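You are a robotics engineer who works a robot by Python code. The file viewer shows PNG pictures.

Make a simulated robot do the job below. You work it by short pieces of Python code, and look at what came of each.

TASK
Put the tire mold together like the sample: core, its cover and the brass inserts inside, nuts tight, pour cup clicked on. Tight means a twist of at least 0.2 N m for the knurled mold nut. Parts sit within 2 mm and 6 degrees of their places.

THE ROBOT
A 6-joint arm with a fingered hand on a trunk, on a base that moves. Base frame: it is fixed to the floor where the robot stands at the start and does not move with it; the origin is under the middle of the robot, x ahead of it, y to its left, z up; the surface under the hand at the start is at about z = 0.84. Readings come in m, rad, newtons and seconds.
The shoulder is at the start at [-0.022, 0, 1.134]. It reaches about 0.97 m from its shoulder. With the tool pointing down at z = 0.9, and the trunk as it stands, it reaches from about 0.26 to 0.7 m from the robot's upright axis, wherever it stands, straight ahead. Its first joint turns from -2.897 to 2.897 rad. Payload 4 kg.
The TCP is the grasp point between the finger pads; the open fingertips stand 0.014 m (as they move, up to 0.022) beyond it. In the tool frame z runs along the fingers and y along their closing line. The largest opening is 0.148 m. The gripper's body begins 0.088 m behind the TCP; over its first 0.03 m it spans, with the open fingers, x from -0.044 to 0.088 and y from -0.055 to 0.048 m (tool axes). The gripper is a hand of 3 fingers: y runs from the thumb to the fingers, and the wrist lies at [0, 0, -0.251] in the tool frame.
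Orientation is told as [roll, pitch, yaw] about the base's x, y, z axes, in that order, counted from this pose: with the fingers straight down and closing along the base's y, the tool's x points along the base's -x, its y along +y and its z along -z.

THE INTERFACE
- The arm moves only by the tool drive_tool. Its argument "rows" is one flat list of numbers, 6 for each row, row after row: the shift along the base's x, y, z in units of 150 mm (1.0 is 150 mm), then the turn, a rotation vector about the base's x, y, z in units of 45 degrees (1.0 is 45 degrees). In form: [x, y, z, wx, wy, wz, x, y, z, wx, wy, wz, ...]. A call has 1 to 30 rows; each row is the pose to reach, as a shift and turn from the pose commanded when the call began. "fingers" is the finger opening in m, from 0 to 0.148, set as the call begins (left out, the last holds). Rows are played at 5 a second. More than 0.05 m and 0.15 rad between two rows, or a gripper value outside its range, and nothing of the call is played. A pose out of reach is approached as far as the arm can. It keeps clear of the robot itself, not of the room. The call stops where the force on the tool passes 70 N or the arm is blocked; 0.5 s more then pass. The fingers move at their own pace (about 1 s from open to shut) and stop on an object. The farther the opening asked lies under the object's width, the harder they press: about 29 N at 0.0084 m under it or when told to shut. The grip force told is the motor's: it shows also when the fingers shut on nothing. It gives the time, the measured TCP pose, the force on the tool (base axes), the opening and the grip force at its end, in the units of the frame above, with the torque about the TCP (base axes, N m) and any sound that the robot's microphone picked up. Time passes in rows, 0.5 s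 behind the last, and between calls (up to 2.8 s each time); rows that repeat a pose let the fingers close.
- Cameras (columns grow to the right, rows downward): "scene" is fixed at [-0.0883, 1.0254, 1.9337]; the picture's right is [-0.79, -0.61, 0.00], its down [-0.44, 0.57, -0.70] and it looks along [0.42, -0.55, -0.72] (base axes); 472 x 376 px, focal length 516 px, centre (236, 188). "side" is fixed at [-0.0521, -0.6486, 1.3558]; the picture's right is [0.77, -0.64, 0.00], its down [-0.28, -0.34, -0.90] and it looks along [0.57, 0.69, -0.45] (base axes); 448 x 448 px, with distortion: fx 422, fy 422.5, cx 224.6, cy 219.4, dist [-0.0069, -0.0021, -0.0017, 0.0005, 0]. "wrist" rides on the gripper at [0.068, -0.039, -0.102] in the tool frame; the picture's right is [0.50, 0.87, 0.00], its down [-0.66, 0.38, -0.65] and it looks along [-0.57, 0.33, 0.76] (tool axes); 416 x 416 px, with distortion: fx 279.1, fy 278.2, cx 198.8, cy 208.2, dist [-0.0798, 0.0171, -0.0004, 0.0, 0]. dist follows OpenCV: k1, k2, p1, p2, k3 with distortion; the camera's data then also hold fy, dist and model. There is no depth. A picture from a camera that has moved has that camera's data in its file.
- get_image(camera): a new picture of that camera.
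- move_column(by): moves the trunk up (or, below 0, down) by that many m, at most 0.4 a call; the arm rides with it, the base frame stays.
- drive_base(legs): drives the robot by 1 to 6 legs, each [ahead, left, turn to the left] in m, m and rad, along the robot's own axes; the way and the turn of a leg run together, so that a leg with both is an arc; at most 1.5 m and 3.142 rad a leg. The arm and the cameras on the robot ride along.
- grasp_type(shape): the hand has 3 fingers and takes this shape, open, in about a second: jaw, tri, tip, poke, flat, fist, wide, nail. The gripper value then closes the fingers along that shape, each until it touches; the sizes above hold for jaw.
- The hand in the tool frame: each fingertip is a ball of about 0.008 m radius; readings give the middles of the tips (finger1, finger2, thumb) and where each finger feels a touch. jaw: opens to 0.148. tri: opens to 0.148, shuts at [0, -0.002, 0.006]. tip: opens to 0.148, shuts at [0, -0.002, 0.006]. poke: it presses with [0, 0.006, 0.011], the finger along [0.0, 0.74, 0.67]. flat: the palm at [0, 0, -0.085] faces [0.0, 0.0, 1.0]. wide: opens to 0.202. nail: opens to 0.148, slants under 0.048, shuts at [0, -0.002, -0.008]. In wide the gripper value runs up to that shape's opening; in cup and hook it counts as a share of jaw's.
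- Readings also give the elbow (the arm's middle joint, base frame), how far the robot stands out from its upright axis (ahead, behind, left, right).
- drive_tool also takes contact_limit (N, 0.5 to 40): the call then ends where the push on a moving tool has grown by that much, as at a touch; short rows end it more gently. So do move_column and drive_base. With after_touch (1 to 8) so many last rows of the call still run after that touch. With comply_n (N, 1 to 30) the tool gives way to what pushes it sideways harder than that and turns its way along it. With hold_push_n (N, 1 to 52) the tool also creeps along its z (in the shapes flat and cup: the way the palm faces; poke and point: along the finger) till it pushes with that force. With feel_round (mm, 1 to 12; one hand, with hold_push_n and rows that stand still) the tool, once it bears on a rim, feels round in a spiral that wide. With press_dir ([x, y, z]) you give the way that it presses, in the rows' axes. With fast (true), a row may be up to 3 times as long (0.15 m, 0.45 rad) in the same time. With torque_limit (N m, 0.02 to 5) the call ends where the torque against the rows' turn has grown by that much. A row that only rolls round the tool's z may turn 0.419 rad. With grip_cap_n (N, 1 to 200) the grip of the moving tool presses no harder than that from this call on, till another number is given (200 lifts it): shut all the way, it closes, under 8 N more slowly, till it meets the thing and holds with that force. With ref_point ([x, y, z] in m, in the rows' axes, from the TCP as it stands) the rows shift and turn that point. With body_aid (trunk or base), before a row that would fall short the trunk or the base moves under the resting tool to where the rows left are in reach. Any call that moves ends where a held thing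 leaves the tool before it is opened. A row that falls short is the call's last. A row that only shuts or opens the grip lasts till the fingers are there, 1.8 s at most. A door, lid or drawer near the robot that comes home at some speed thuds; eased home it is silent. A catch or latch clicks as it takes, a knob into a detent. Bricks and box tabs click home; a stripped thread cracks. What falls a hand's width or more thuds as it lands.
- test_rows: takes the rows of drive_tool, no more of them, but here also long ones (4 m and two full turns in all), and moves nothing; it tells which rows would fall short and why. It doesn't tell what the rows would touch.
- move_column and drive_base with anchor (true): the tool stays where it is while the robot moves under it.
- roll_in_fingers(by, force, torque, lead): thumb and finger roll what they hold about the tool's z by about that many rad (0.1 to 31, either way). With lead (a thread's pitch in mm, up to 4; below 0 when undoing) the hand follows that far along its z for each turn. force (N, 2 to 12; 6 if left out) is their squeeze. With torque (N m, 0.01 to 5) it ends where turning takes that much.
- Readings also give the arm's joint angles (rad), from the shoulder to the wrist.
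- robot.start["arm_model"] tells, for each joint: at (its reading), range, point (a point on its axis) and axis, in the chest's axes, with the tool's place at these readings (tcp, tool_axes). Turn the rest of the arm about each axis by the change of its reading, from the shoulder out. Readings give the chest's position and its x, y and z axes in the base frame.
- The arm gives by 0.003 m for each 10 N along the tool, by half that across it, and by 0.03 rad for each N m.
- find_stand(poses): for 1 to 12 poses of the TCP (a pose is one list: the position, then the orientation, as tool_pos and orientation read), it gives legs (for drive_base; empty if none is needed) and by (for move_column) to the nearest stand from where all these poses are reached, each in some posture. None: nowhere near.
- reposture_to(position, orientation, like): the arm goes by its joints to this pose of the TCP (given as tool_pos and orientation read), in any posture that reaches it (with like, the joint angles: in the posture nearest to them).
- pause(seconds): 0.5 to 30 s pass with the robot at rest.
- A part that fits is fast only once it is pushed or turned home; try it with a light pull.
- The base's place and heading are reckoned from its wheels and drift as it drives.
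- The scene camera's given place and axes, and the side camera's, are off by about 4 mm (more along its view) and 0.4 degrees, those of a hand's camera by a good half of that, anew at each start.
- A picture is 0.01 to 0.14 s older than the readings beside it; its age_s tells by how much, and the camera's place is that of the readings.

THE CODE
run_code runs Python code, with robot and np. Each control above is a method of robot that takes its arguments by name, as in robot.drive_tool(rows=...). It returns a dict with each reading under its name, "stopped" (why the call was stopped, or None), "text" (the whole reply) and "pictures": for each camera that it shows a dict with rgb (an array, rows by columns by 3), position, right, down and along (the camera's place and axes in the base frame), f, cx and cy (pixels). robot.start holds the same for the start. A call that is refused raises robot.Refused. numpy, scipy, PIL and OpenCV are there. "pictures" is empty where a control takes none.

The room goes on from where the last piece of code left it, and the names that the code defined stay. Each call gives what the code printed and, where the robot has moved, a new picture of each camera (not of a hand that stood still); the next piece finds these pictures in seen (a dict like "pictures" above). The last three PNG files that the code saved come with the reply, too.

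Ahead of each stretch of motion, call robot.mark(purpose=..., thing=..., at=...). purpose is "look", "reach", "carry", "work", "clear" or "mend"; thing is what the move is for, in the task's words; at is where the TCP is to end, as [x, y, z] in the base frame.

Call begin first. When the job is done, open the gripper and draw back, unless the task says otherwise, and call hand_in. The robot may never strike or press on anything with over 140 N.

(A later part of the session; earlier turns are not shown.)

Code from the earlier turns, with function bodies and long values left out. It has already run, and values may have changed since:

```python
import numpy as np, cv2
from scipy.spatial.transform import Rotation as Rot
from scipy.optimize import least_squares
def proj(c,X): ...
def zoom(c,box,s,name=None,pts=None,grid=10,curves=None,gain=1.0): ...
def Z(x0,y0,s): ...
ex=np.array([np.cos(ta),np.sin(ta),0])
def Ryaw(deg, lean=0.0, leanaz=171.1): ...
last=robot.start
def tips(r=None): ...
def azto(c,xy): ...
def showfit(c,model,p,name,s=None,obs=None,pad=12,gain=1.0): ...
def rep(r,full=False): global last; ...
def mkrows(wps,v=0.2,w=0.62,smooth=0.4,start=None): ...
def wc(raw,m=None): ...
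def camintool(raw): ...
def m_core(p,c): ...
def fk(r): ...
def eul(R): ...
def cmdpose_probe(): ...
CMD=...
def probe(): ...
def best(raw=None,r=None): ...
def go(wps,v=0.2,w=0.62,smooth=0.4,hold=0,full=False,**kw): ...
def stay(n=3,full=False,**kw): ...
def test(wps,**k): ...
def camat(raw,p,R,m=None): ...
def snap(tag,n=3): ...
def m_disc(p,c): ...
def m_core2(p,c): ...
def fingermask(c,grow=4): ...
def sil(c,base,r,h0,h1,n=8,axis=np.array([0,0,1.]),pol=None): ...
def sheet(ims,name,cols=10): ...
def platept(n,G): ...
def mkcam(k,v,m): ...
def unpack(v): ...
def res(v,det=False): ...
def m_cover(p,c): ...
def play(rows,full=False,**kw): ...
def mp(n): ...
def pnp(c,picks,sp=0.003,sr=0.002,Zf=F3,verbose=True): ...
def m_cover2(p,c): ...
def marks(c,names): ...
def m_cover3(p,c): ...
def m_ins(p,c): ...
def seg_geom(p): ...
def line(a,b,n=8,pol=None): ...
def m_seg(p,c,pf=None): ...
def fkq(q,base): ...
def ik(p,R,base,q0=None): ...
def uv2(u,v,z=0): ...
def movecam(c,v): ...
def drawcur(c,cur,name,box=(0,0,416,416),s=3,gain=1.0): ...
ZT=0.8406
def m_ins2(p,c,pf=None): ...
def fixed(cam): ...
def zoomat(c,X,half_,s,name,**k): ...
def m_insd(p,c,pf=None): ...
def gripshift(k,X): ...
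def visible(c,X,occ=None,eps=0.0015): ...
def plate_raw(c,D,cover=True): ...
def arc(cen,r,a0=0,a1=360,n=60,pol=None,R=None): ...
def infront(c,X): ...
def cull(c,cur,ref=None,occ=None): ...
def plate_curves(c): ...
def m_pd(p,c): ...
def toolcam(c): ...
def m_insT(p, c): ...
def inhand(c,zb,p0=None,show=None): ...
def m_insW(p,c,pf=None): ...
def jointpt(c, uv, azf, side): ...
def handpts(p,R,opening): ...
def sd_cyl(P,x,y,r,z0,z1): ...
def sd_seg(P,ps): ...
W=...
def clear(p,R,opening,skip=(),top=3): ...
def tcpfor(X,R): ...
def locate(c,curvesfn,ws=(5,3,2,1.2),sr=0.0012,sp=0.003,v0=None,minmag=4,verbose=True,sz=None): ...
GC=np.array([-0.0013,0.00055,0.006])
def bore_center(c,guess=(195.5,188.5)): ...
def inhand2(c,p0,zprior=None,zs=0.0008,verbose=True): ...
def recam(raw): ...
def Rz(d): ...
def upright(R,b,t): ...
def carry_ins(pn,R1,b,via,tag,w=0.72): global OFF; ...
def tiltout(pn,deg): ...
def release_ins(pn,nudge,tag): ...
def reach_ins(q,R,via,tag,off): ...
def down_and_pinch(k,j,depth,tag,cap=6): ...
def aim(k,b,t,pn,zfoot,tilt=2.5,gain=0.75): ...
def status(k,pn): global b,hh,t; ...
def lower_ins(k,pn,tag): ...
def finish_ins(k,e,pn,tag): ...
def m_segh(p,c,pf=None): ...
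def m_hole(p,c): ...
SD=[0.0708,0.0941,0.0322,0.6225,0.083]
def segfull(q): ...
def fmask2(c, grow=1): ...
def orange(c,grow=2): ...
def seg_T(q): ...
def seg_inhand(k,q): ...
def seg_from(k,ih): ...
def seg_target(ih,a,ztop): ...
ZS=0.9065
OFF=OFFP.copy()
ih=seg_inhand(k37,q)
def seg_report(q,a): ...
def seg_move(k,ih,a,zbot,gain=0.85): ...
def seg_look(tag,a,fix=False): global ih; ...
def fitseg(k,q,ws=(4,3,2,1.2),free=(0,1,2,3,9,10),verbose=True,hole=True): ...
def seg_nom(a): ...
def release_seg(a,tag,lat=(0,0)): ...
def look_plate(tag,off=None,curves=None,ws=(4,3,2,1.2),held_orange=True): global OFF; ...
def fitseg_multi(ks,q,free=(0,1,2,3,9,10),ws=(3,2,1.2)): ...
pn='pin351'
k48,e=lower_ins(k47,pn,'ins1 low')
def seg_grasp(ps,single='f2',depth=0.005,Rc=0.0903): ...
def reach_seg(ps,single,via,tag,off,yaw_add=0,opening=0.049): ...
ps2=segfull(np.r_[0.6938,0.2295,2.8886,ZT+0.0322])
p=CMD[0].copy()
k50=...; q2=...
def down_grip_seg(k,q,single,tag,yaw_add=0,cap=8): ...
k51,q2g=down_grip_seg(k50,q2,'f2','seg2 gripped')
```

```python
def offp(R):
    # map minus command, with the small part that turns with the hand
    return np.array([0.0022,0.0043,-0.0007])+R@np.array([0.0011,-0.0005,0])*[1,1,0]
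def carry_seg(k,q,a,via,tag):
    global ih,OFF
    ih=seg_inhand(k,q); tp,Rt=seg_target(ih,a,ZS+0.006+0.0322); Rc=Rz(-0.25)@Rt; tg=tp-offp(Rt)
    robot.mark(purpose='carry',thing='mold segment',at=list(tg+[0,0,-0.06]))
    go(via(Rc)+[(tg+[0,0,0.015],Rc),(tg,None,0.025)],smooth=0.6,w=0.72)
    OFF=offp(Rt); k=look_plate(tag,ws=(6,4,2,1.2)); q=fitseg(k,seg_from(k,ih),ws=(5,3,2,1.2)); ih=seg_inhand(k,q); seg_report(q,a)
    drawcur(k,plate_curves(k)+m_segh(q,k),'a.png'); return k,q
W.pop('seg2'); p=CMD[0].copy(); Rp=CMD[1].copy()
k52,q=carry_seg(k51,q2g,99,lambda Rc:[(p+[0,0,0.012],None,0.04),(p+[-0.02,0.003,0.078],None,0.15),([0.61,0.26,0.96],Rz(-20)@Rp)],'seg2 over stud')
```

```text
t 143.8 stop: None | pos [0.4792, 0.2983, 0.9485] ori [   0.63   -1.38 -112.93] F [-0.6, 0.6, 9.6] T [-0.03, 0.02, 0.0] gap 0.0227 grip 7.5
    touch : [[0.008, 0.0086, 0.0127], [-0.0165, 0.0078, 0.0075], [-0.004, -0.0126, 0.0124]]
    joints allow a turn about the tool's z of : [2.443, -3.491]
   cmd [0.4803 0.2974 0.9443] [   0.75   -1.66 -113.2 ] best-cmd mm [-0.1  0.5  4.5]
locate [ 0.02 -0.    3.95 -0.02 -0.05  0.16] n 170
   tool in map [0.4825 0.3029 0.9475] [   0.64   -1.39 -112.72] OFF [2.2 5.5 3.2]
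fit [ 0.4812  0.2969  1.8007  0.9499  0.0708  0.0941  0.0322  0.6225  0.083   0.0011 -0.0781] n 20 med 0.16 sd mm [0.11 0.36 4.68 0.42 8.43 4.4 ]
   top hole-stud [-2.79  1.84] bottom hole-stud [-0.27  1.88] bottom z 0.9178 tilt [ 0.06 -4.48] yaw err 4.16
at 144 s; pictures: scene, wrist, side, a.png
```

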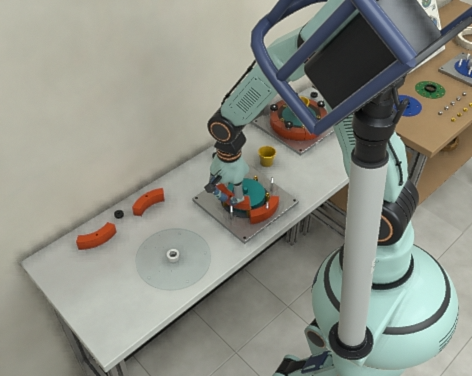

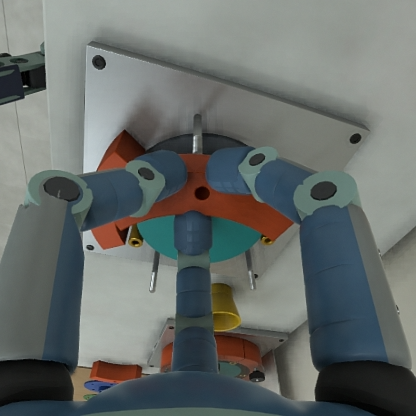

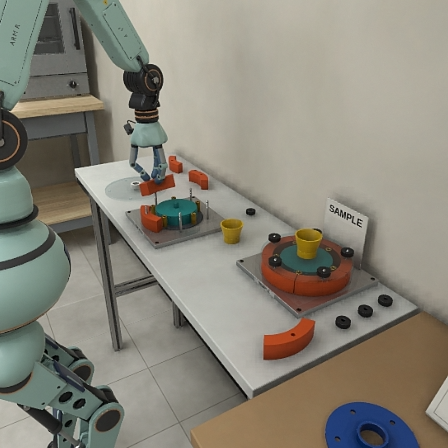

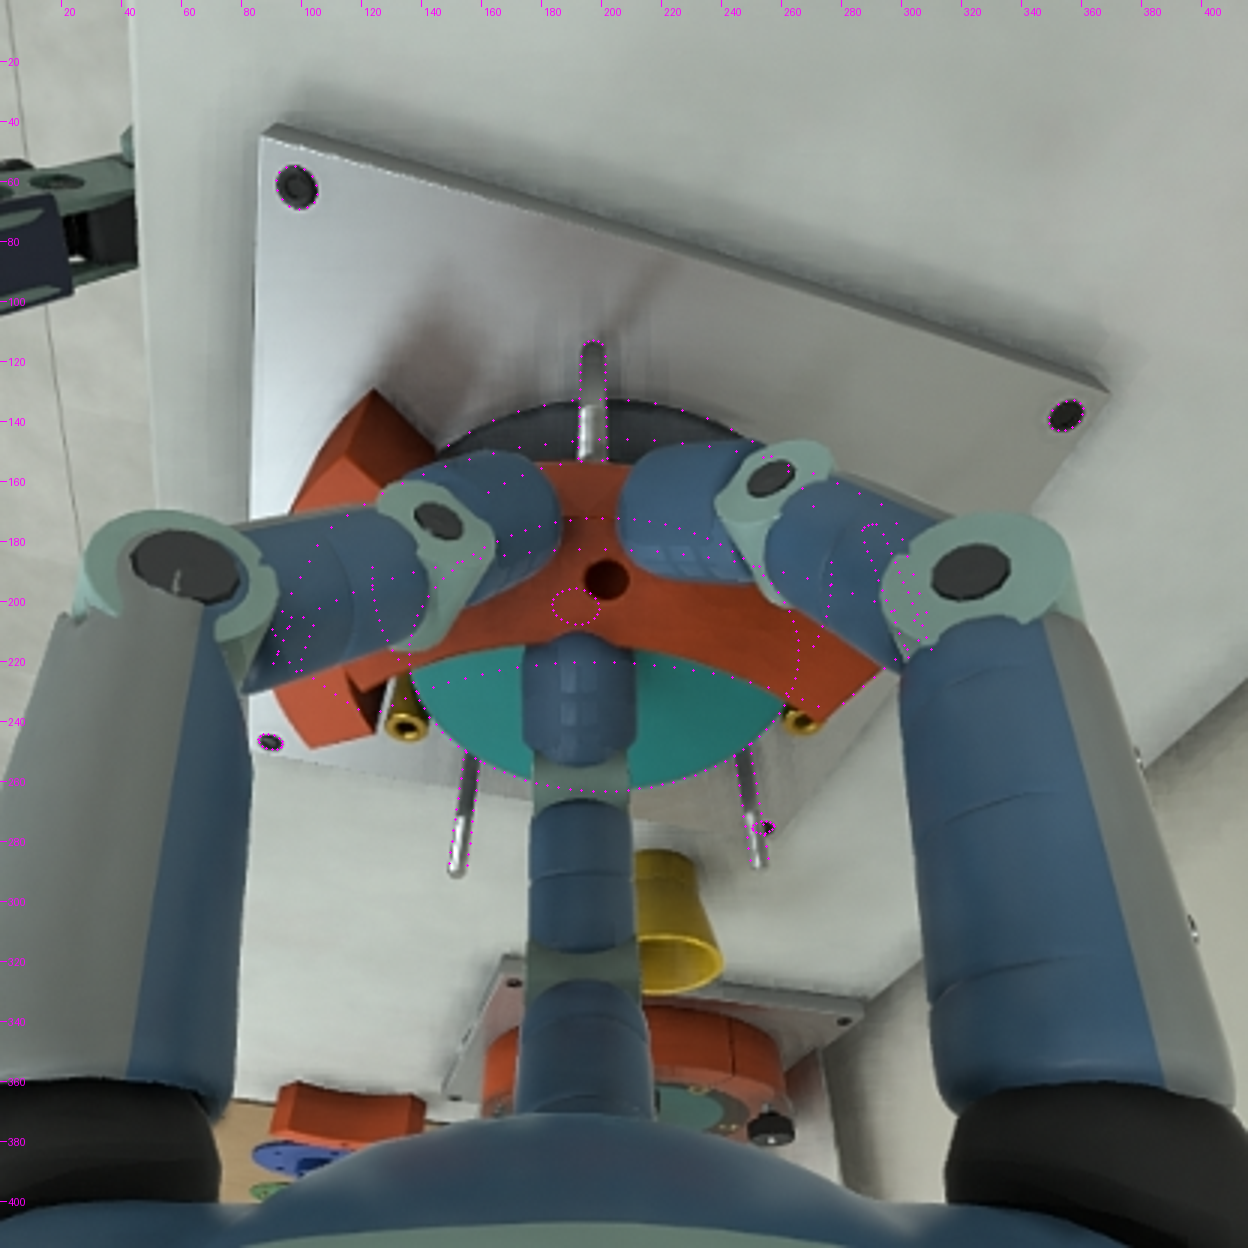

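```python
def seg_pts(q):
    o,R=seg_geom(q); P=lambda r,a,dz=0:o+R@np.array([r*np.cos(a),r*np.sin(a),dz]); ha=q[7]
    return {'hole':P(q[8],0),'in+':P(q[4],ha),'out+':P(q[5],ha),'in-':P(q[4],-ha),'out-':P(q[5],-ha),'bmid':P(q[5],0,-q[6])}
q0=seg_from(k52,seg_inhand(k51,q2g)); print({n:np.round(proj(k52,x)[0]) for n,x in seg_pts(q0).items()})
sheet([zoom(k52,(80,120,320,260),5,gain=1.3),zoomat(fixed('side'),[0.484,0.295,0.925],30,11,None),zoomat(fixed('scene'),[0.484,0.295,0.925],30,11,None)],'a.png',2)
print(last['fingertips'])
```

```text
{'hole': array([197., 203.]), 'in+': array([123., 240.]), 'out+': array([ 89., 216.]), 'in-': array([275., 236.]), 'out-': array([308., 210.]), 'bmid': array([196., 148.])}
[[0.0125, 0.007, 0.0038], [-0.0206, 0.0104, 0.0058], [-0.0007, -0.0136, 0.0043]]
at 144 s; pictures: none, as the robot has not moved
```

View /workdir/runs/start0/a.png

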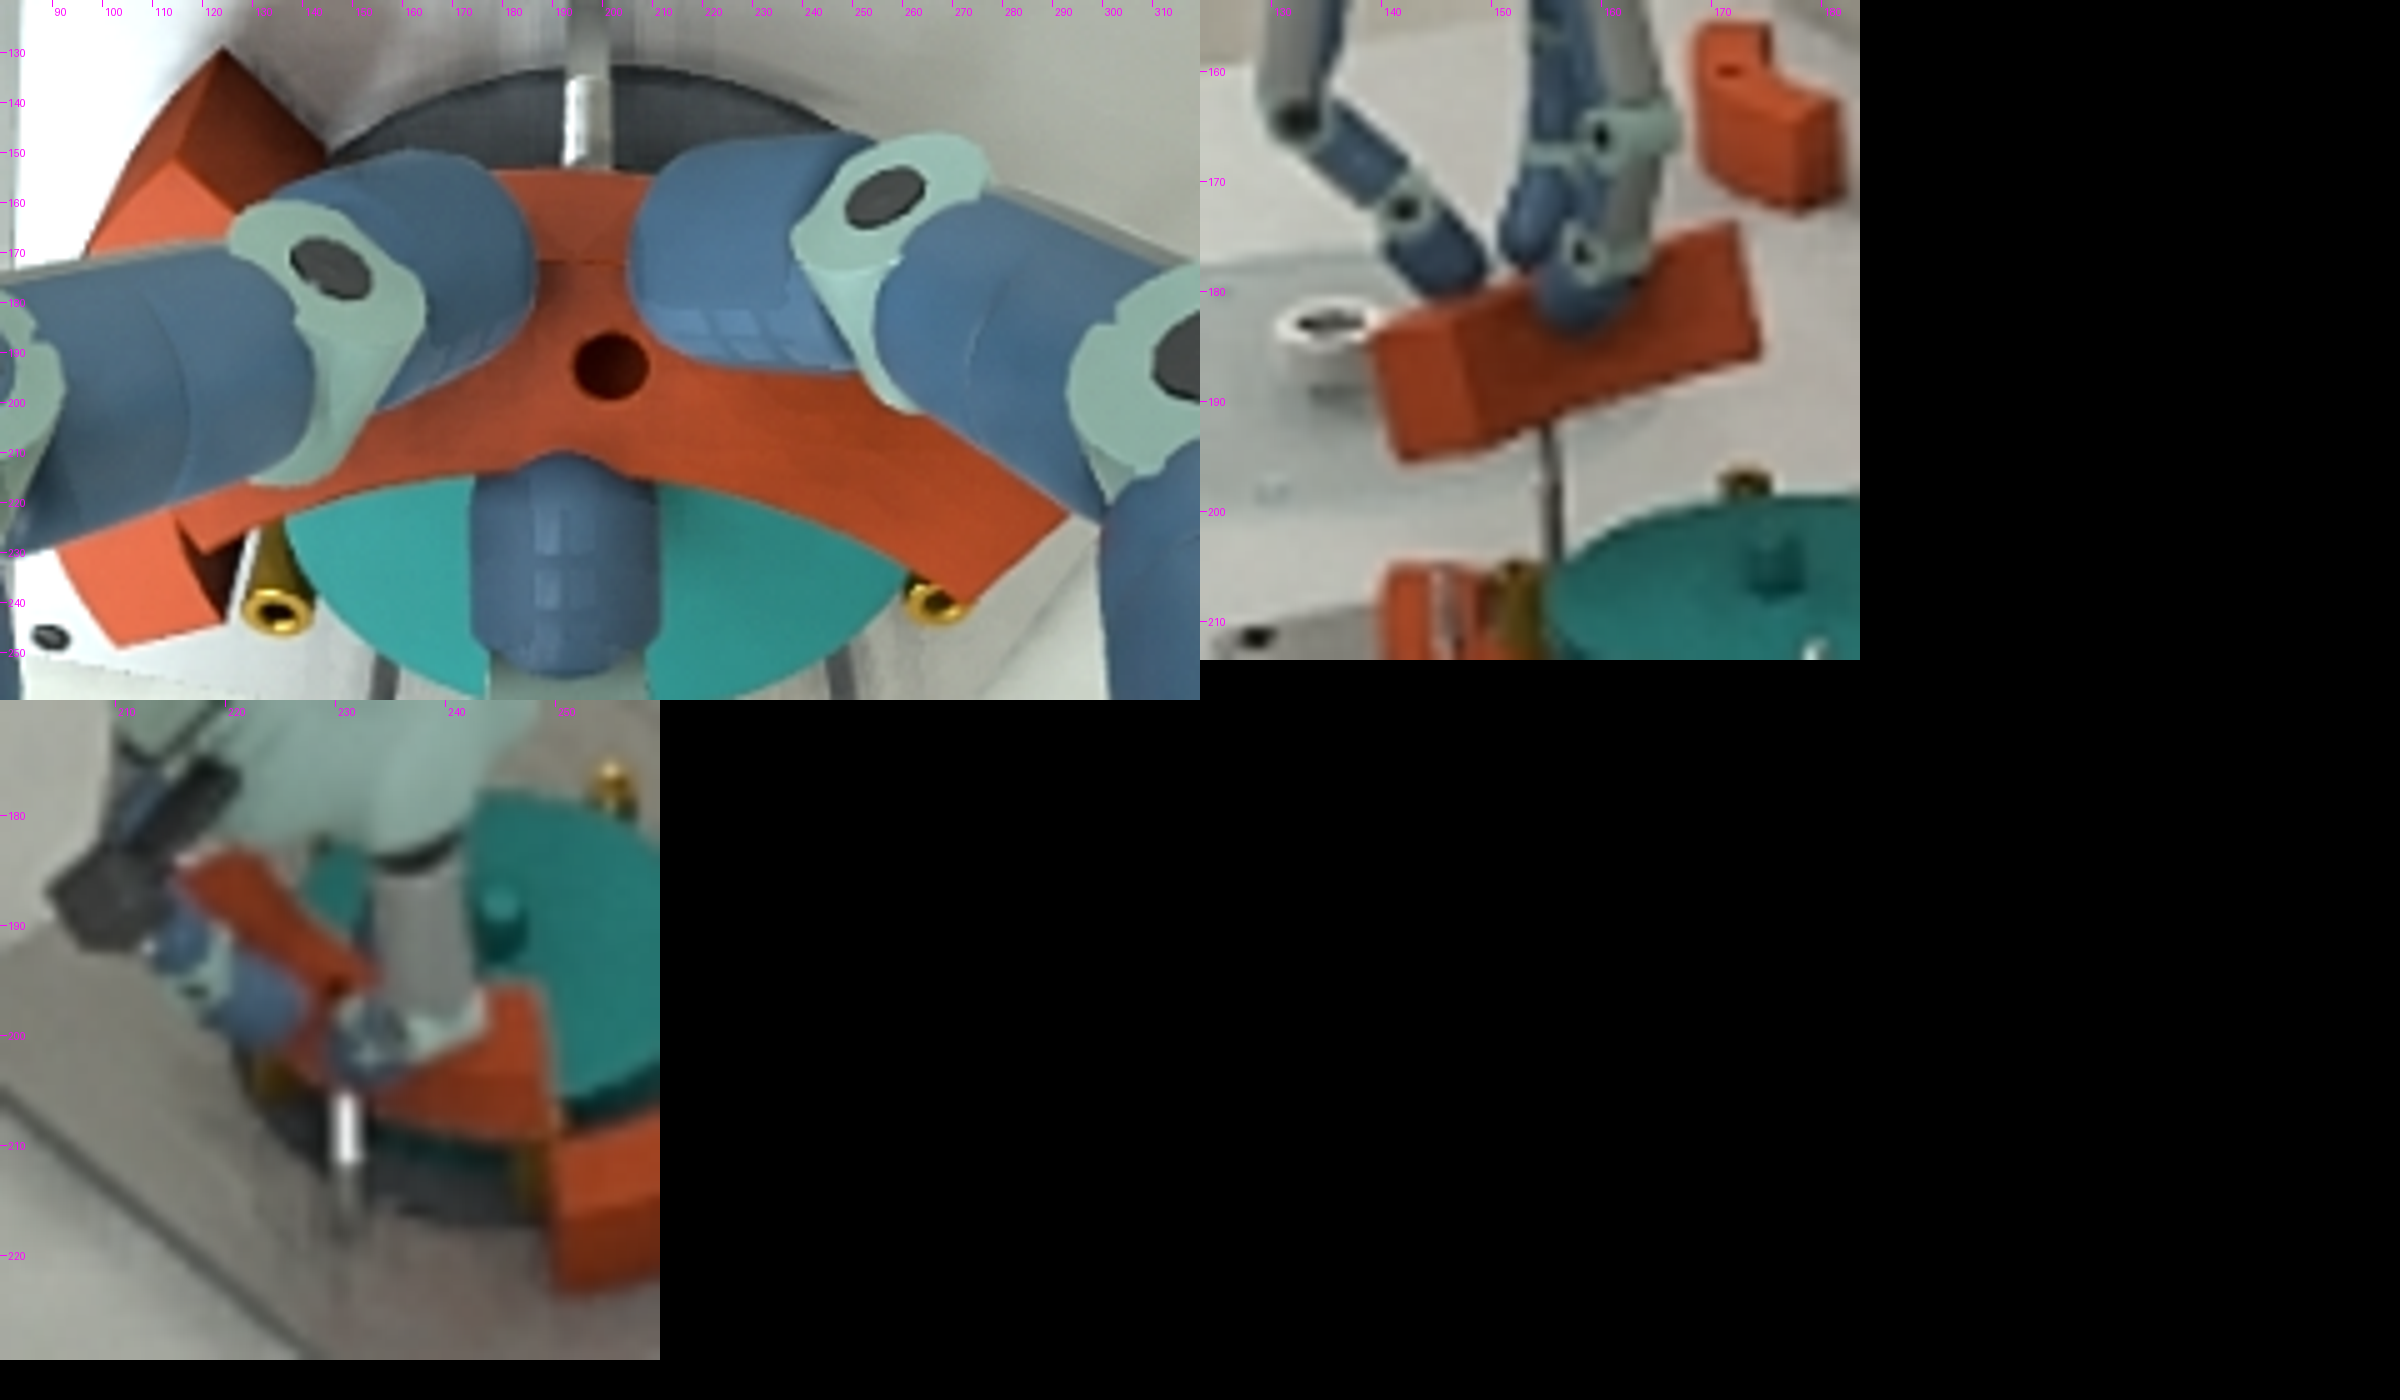

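```python
sdn=fixed('side'); scn=fixed('scene')
w_=Z(80,120,5); u,v=proj(sdn,[0.484,0.295,0.925])[0]; s_=Z(int(u-30),int(v-30),11); u,v=proj(scn,[0.484,0.295,0.925])[0]; c_=Z(int(u-30),int(v-30),11)
def seg_pts(q):
    o,R=seg_geom(q); P=lambda r,a,dz=0:o+R@np.array([r*np.cos(a),r*np.sin(a),dz]); ha=q[7]; h=q[6]
    return {'hole':P(q[8],0),'in+':P(q[4],ha),'out+':P(q[5],ha),'in-':P(q[4],-ha),'out-':P(q[5],-ha),'bin+':P(q[4],ha,-h),'bout+':P(q[5],ha,-h),'bin-':P(q[4],-ha,-h),'bout-':P(q[5],-ha,-h),'bhole':P(q[8],0,-h)}
ob=[(k52,'hole',w_(611,366)),(k52,'in-',w_(972,603)),(k52,'in+',w_(204,553)),(sdn,'in-',s_(1735-1200,222)),(sdn,'bin-',s_(1762-1200,355)),(sdn,'out+',s_(1368-1200,333)),(sdn,'bout+',s_(1402-1200,462)),(sdn,'in+',s_(1450-1200,313)),(scn,'hole',c_(337,988-700))]
def f(v):
    q=np.r_[v[:4],SD,v[4:]]; P=seg_pts(q); return np.concatenate([proj(c,P[n])[0]-uv for c,n,uv in ob])
s=least_squares(f,np.r_[q0[:4],0,0],x_scale=0.001); q=np.r_[s.x[:4],SD,s.x[4:]]; print(np.round(s.fun,1))
q=fitseg_multi([k52,sdn],q,ws=(2,1.2)); seg_report(q,99)
o,R=seg_geom(q); st=np.r_[mp('st99')[:2],ZS]
print('stud tip in segment frame (radial, tangential, z)',np.round(((st-o)@R-[0.083,0,0])*1000,1))
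Tt=k52['tp']+np.array(last['fingertips'])@k52['tR'].T
for T_ in Tt:
    Q=(T_-o)@R; print('tip: r',round(np.hypot(Q[0],Q[1])*1000,1),'tang',round(Q[1]*1000,1),'z',round(Q[2]*1000,1))
print('normal',R[:,2],np.rad2deg(np.arccos(R[2,2])))
sheet([drawcur(k52,m_segh(q,k52),None,box=(80,120,320,260),s=4,gain=1.3),drawcur(sdn,m_segh(q,sdn),None,box=(130,160,190,215),s=11)],'a.png',2)
```

```text
[ 0.  -0.3 -0.   0.3  0.4  0.3 -0.5  0.5 -0.2 -0.2 -0.6  0.  -0.7  0.1 -0.   0.6 -0.3  0.3]
fit [ 0.4867  0.2952  1.6052  0.9404  0.0708  0.0941  0.0322  0.6225  0.083  -0.2819 -0.0275] n 148 med 0.161 sd mm [0.14 0.09 3.02 0.09 4.36 3.06]
   top hole-stud [2.69 0.07] bottom hole-stud [ 3.57 -8.88] bottom z 0.9095 tilt [-16.15  -1.57] yaw err -7.04
stud tip in segment frame (radial, tangential, z) [  9.5   3.3 -32.5]
tip: r 98.1 tang -7.8 z 7.4
tip: r 67.8 tang 3.1 z -2.4
tip: r 96.0 tang 16.5 z 6.4
normal [-0.0271  0.2781  0.9602] 16.22743681398375
at 144 s; pictures: a.png
```

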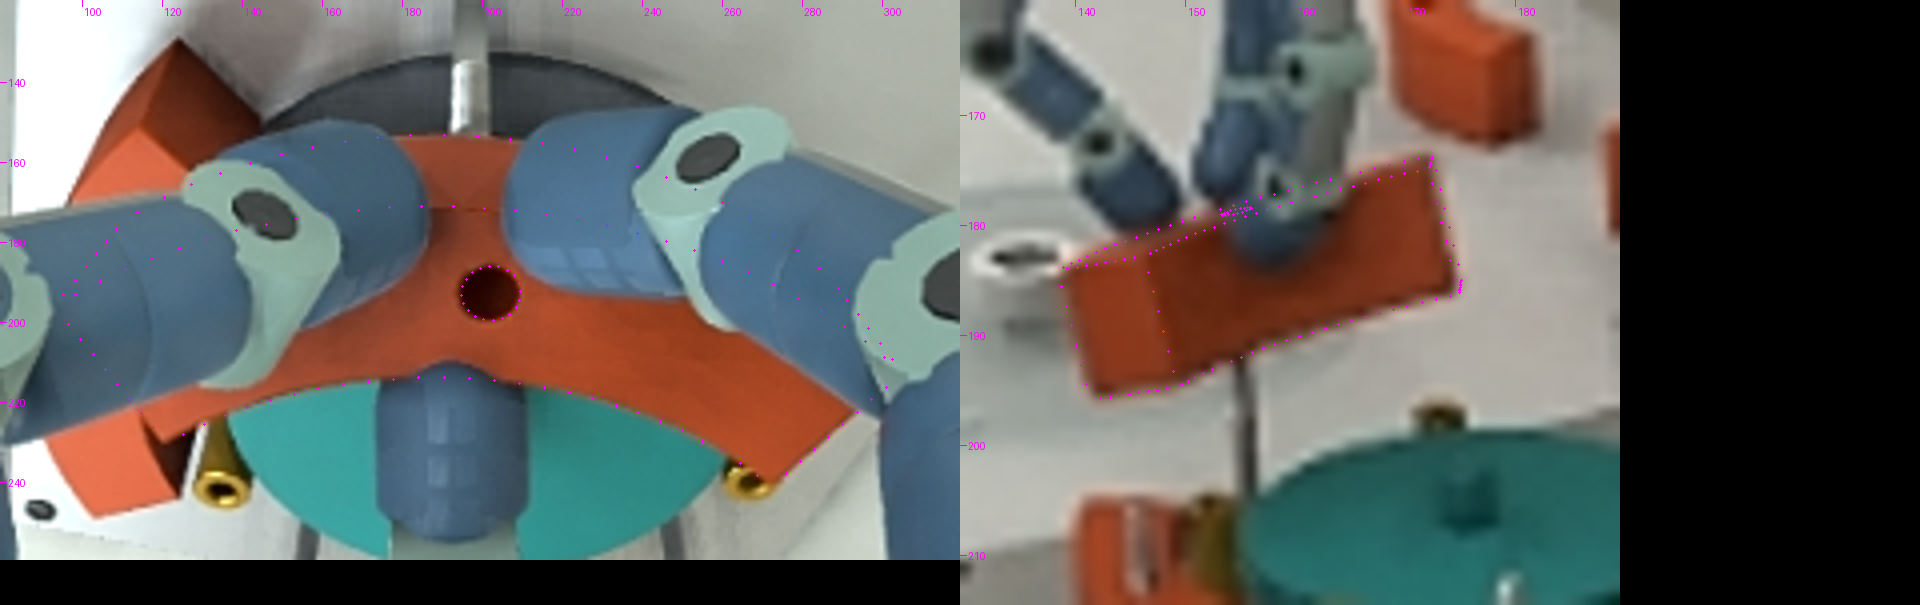

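```python
robot.mark(purpose='mend',thing='mold segment',at=[0.480,0.289,0.944])
qm=q.copy(); ih=seg_inhand(k52,qm)
piv=np.array([0.4840,0.2966,ZS]); dR=Rot.from_rotvec(np.array([1,0.05,0])/np.hypot(1,0.05)*np.deg2rad(11.5))
rows=[]
for f_ in (0.06,0.2,0.4,0.6,0.8,0.94,1.0):
    Rf=Rot.from_rotvec(dR.as_rotvec()*f_); d=piv+Rf.apply(k52['tp']-piv)-k52['tp']; rows.append(np.r_[d/0.15,Rf.as_rotvec()/(np.pi/4)])
print(np.round(rows[-1][:3]*150,1)); off52=k52['tp']-CMD[0]
play(rows); print(last['fingertips'])
k53=look_plate('seg2 righted',off=off52,ws=(6,4,2,1.2)); sdn=fixed('side')
qm=fitseg_multi([k53,sdn],seg_from(k53,ih),ws=(4,3,2,1.2)); seg_report(qm,99)
def tips_in_seg(tp,R,ft,q):
    o,Rs=seg_geom(q); out=[]
    for T_ in tp+(np.array(ft)+GC*[1,1,0])@R.T:
        Q=(T_-o)@Rs; out.append([np.hypot(Q[0],Q[1]),Q[1],Q[2]])
    return np.round(np.array(out)*1000,1)
o,R=seg_geom(qm); print('stud tip',np.round(((st-o)@R-[0.083,0,0])*1000,1)); print(tips_in_seg(k53['tp'],k53['tR'],last['fingertips'],qm))
sheet([drawcur(k53,m_segh(qm,k53),None,box=(80,120,320,260),s=4,gain=1.3),drawcur(sdn,m_segh(qm,sdn),None,box=(130,160,190,215),s=11)],'a.png',1)
```

```text
[ 0.4 -8.3  0.4]
t 145.6 stop: None | pos [0.4805, 0.2872, 0.9475] ori [  -4.47    8.94 -113.67] F [-0.7, 0.3, 8.0] T [-0.01, 0.02, 0.03] gap 0.0244 grip 7.9
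    touch : [[0.0088, 0.0102, 0.0107], [-0.0164, 0.0092, 0.0075], [-0.0037, -0.0129, 0.0109]]
    joints allow a turn about the tool's z of : [2.967, -2.967]
   cmd [0.4808 0.2891 0.9447] [  -4.33    8.66 -113.51] best-cmd mm [-0.1 -1.5  3.3]
[[0.0125, 0.007, 0.0038], [-0.0208, 0.0106, 0.0062], [-0.0004, -0.0126, 0.003]]
locate [-0.58 -1.27 -0.34 -0.13  0.07  0.17] n 173
   tool in map [0.4824 0.2934 0.9476] [  -4.5     8.89 -113.48] OFF [1.6 4.2 2.9]
fit [ 0.487   0.2867  1.6067  0.9392  0.0708  0.0941  0.0322  0.6225  0.083  -0.0231 -0.0232] n 156 med 0.104 sd mm [0.1  0.07 2.08 0.09 4.65 2.4 ]
   top hole-stud [ 2.97 -8.41] bottom hole-stud [ 3.72 -9.15] bottom z 0.907 tilt [-1.32 -1.33] yaw err -6.95
stud tip [  9.3   3.4 -32.4]
[[97.5 -7.3  6. ]
 [66.7  3.8 -2.2]
 [95.1 15.9  6.8]]
at 146 s; pictures: scene, wrist, side, a.png
```

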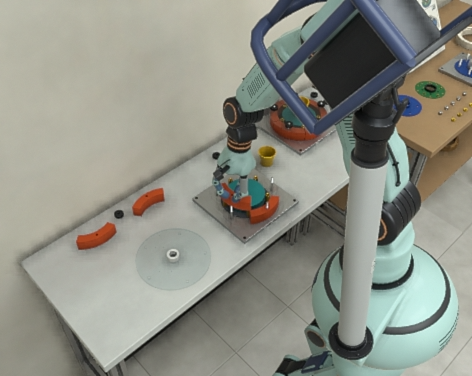

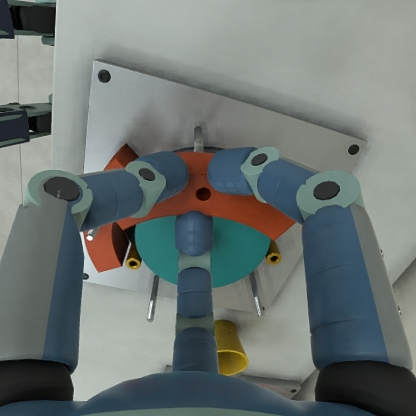

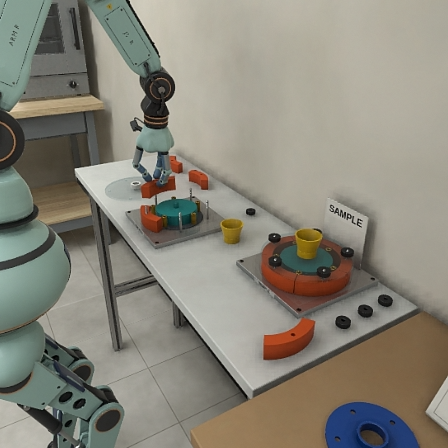

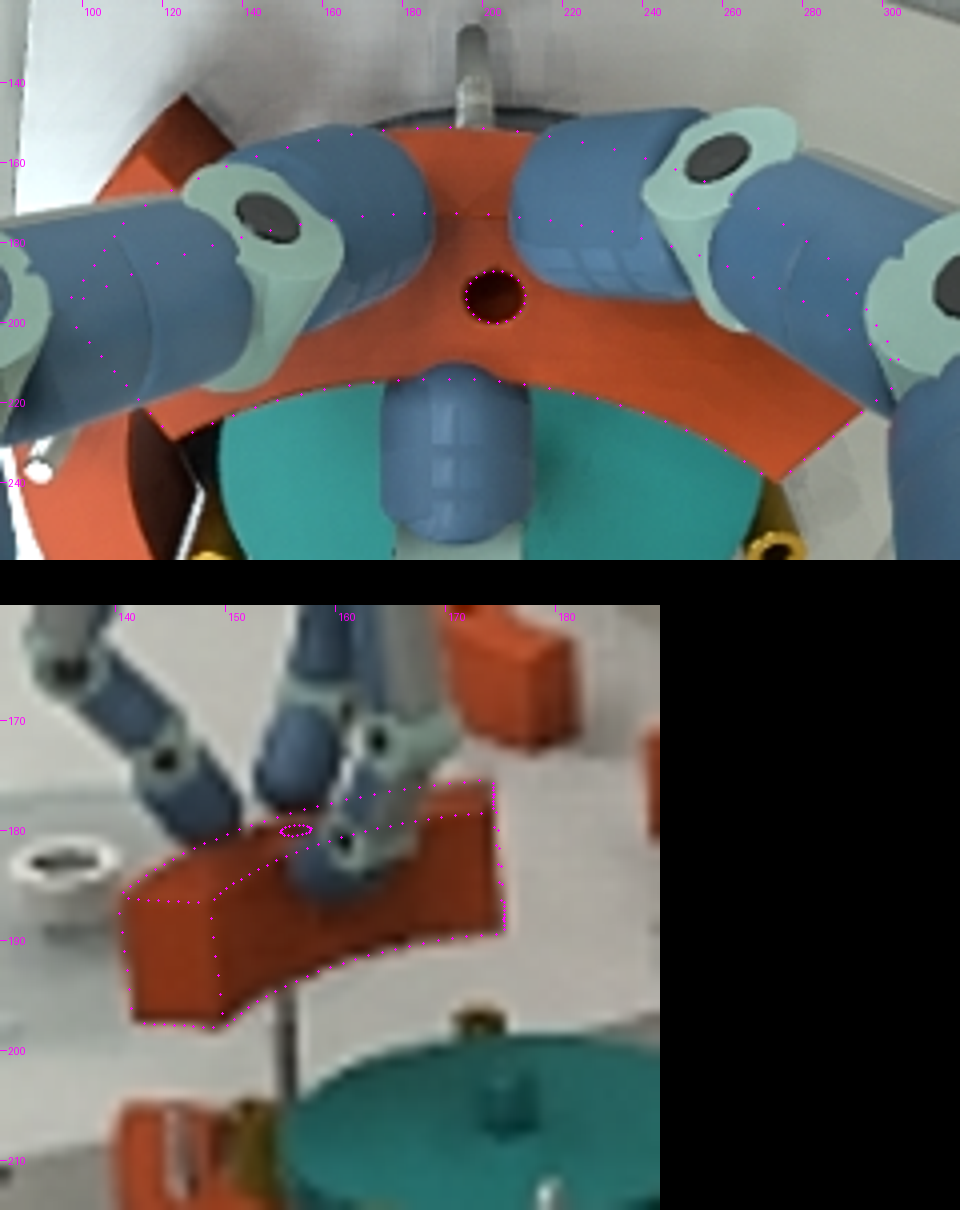

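```python
import inspect
print(CMD, last['fingertips'], qm, st)
print(tips_in_seg(k53['tp'],k53['tR'],last['fingertips'],qm))
drawcur(k53,m_segh(qm,k53)+plate_curves(k53),'a.png')
```

```text
[array([0.4808, 0.2891, 0.9447]), array([[ 0.3943,  0.9189, -0.0093],
       [ 0.9066, -0.3873,  0.1678],
       [ 0.1506, -0.0746, -0.9858]])] [[0.0125, 0.007, 0.0038], [-0.0208, 0.0106, 0.0062], [-0.0004, -0.0126, 0.003]] [ 0.487   0.2867  1.6067  0.9392  0.0708  0.0941  0.0322  0.6225  0.083  -0.0231 -0.0232] [0.484  0.2951 0.9065]
[[97.5 -7.3  6. ]
 [66.7  3.8 -2.2]
 [95.1 15.9  6.8]]
at 146 s; pictures: a.png
```

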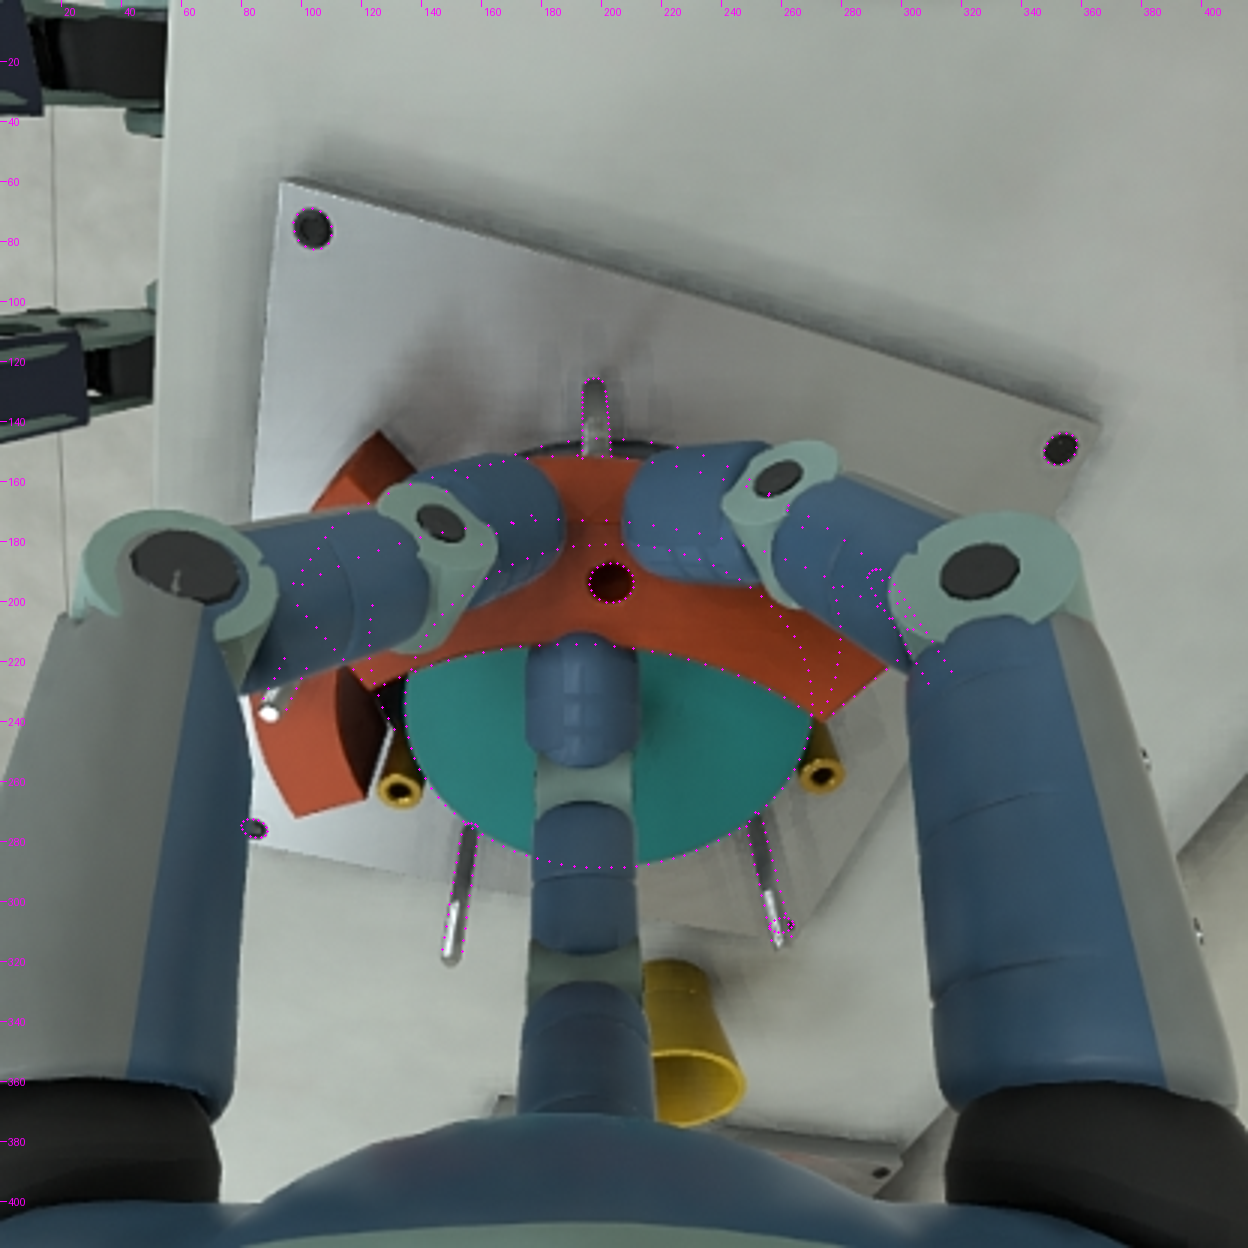

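```python
def tipsrho(rho): return np.array([[rho*np.cos(np.deg2rad(a)),rho*np.sin(np.deg2rad(a)),0.006] for a in (30,150,270)])
tpu=CMD[0]+np.array([0.0016,0.0042,-0.0007]); Ru=k53['tR']
print(last['ft_force'],last['wrist_torque'],eul(Ru))
for rho in (0.018,0.021,0.024,0.025,0.0257):
    print(rho,tips_in_seg(tpu,Ru,tipsrho(rho),qm).tolist())
o,Rs=seg_geom(qm)
# final pose: tool upright w.r.t. segment
def finalpose(rho,tang,Rc,depth):
    an=tang/Rc; X=o+Rs@np.array([Rc*np.cos(an),Rc*np.sin(an),-depth]); R=Rs@Ryaw(np.rad2deg(an)+150); return X-R@GC,R
tpf,Rf=finalpose(0.0255,0.003,0.0884,0.0105); print(tpf-tpu,eul(Rf),Rot.from_matrix(Rf@Ru.T).as_rotvec()*57.3)
for t in np.linspace(0,1,5):
    R=Rot.from_rotvec(Rot.from_matrix(Rf@Ru.T).as_rotvec()*t).as_matrix()@Ru; p=tpu+(tpf-tpu)*t
    print(t,tips_in_seg(p,R,tipsrho(0.0255),qm).tolist())
print(clear(tpf,Rf,0.035,top=5))
```

```text
[-0.7, 0.3, 8.0] [-0.01, 0.02, 0.03] [  -4.5033    8.8863 -113.4795]
0.018 [[100.1, -10.3, 0.6], [72.0, 3.1, -4.6], [99.2, 20.8, 0.9]]
0.021 [[102.0, -12.8, 0.8], [69.0, 2.8, -5.2], [101.0, 23.5, 1.2]]
0.024 [[104.1, -15.3, 1.1], [66.1, 2.6, -5.8], [102.9, 26.2, 1.5]]
0.025 [[104.7, -16.1, 1.2], [65.1, 2.5, -6.0], [103.5, 27.1, 1.6]]
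0.0257 [[105.2, -16.7, 1.3], [64.4, 2.5, -6.1], [103.9, 27.7, 1.7]]
[ 0.0016 -0.0001 -0.0096] [   1.7761   -0.6062 -116.0084] [-11.2389  -1.7256  -2.9748]
0.0 [[105.1, -16.5, 1.2], [64.6, 2.5, -6.1], [103.8, 27.5, 1.7]]
0.25 [[104.7, -17.0, -1.7], [64.1, 2.4, -7.2], [103.8, 27.0, -1.3]]
0.5 [[104.4, -17.6, -4.7], [63.6, 2.3, -8.3], [103.7, 26.5, -4.4]]
0.75 [[104.0, -18.1, -7.6], [63.2, 2.2, -9.4], [103.6, 26.0, -7.4]]
1.0 [[103.5, -18.6, -10.5], [62.9, 2.1, -10.5], [103.5, 25.5, -10.5]]
[(22.2, 'st99', 'th'), (38.2, 'core', 'f2'), (45.4, 'in135', 'f2'), (48.2, 'in63', 'f2'), (48.8, 'knob', 'f2')]
at 146 s; pictures: none, as the robot has not moved
```

```python
robot.mark(purpose='mend',thing='mold segment',at=list(CMD[0]+(tpf-tpu)))
d=tpf-tpu; w=Rot.from_matrix(Rf@Ru.T).as_rotvec()
rows=np.outer([0.0,0.4,0.8,1.0],np.r_[d/0.15,w/(np.pi/4)])
play(rows,fingers=0.035); print(last['fingertips'])
stay(4,fingers=0.015,grip_cap_n=11); print(last['fingertips'])
OFF=np.array([0.0016,0.0042,-0.0007])
k54=look_plate('regrip')
q54=fitseg(k54,qm,ws=(8,5,3,2,1.2)); seg_report(q54,99); print(tips_in_seg(k54['tp'],k54['tR'],last['fingertips'],q54))
drawcur(k54,m_segh(q54,k54)+plate_curves(k54),'a.png')
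```

```text
t 148.2 stop: None | pos [0.4817, 0.2892, 0.9378] ori [   1.83   -0.74 -115.91] F [0.7, -1.9, 1.9] T [-0.1, 0.05, 0.02] gap 0.0348 grip 0.0
    touch : [None, [-0.0186, 0.0118, 0.011], None]
    joints allow a turn about the tool's z of : [2.269, -3.491]
   cmd [0.4824 0.289  0.9352] [   1.96   -0.83 -116.06] best-cmd mm [0.2 0.2 2.8]
[[0.0221, 0.0122, 0.0055], [-0.023, 0.0139, 0.0062], [-0.0007, -0.0245, 0.0065]]
t 150.4 stop: None | pos [0.482, 0.2891, 0.9383] ori [   2.18   -0.86 -115.97] F [0.2, -1.1, 3.8] T [-0.06, -0.03, 0.0] gap 0.023 grip 11.3
    mean force : [0.25, -1.55, 3.41]
    touch : [[0.0052, 0.0039, 0.0102], [-0.0185, 0.0094, 0.0125], [-0.0053, -0.0104, 0.0113]]
    joints allow a turn about the tool's z of : [2.269, -3.491]
   cmd [0.4824 0.289  0.9352] [   1.96   -0.83 -116.06] best-cmd mm [-0.2 -0.1  2.9]
[[0.0102, 0.0013, 0.002], [-0.0204, 0.0121, 0.0056], [-0.0009, -0.0111, 0.0026]]
locate [ 0.61  1.13  2.36 -0.15 -0.04  0.25] n 158
   tool in map [0.4846 0.2943 0.9368] [   2.14   -0.8  -115.77] OFF [2.2 5.3 1.7]
fit [ 0.4833  0.3042  1.38    0.9586  0.0708  0.0941  0.0322  0.6225  0.083  -0.3261 -0.4774] n 17 med 0.078 sd mm [ 0.11  0.8   8.51  1.01  4.41 14.31]
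   top hole-stud [-0.68  9.12] bottom hole-stud [13.85 -0.81] bottom z 0.9316 tilt [-18.69 -27.36] yaw err -19.94
[[ 87.5   5.8 -23.8]
 [ 56.8   6.7 -34.6]
 [ 81.6  19.5 -18.8]]
at 150 s; pictures: scene, wrist, side, a.png
```

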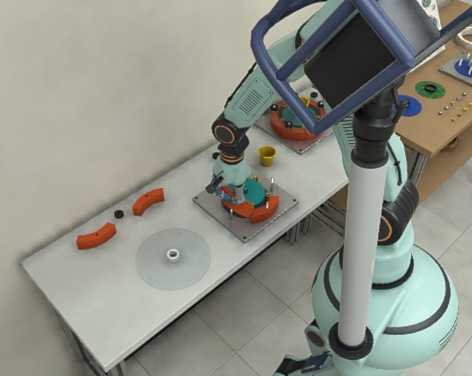

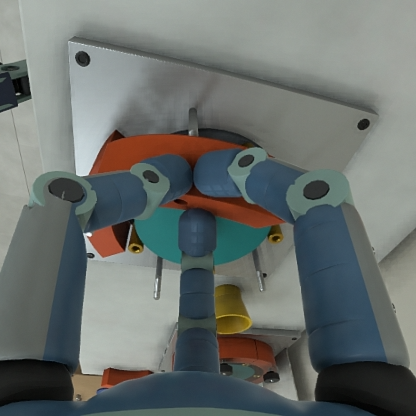

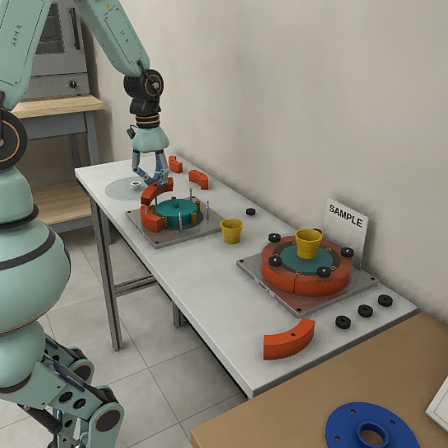

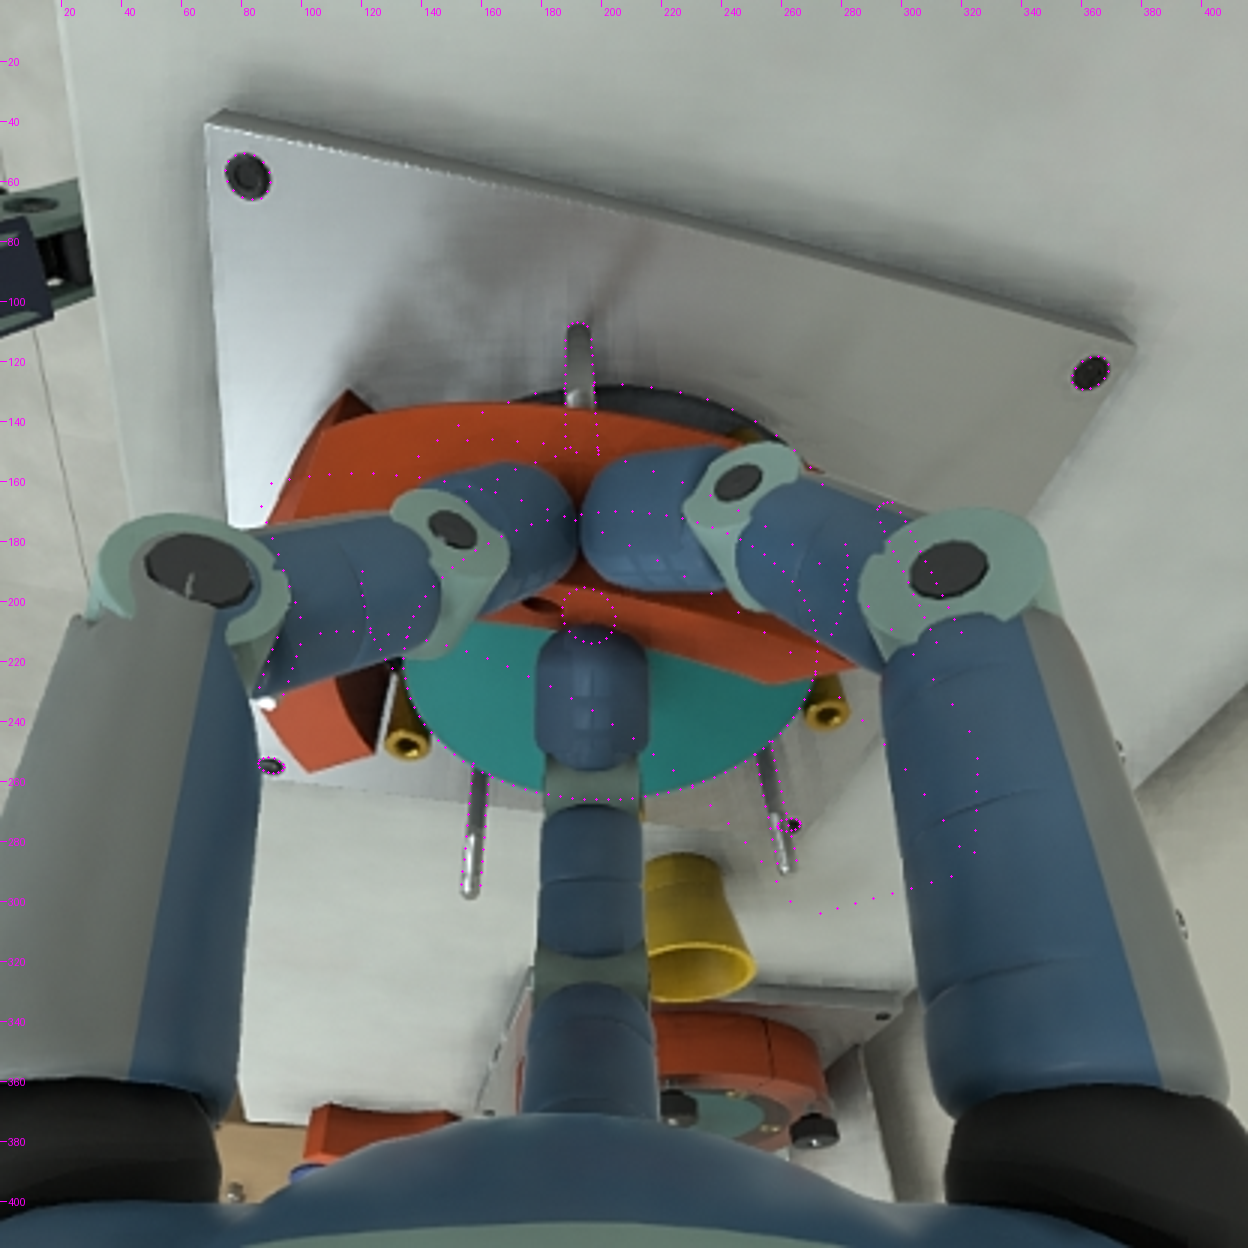

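```python
cs=fixed('side'); cc=fixed('scene')
drawcur(k54,[],'a.png',box=(70,110,310,270),s=6,gain=1.5)
drawcur(cs,[],'b.png',box=(120,150,220,250),s=10,gain=1.3)
drawcur(cc,[],'c.png',box=(195,160,295,240),s=10,gain=1.3)
```

```text
at 150 s; pictures: a.png, b.png, c.png
```

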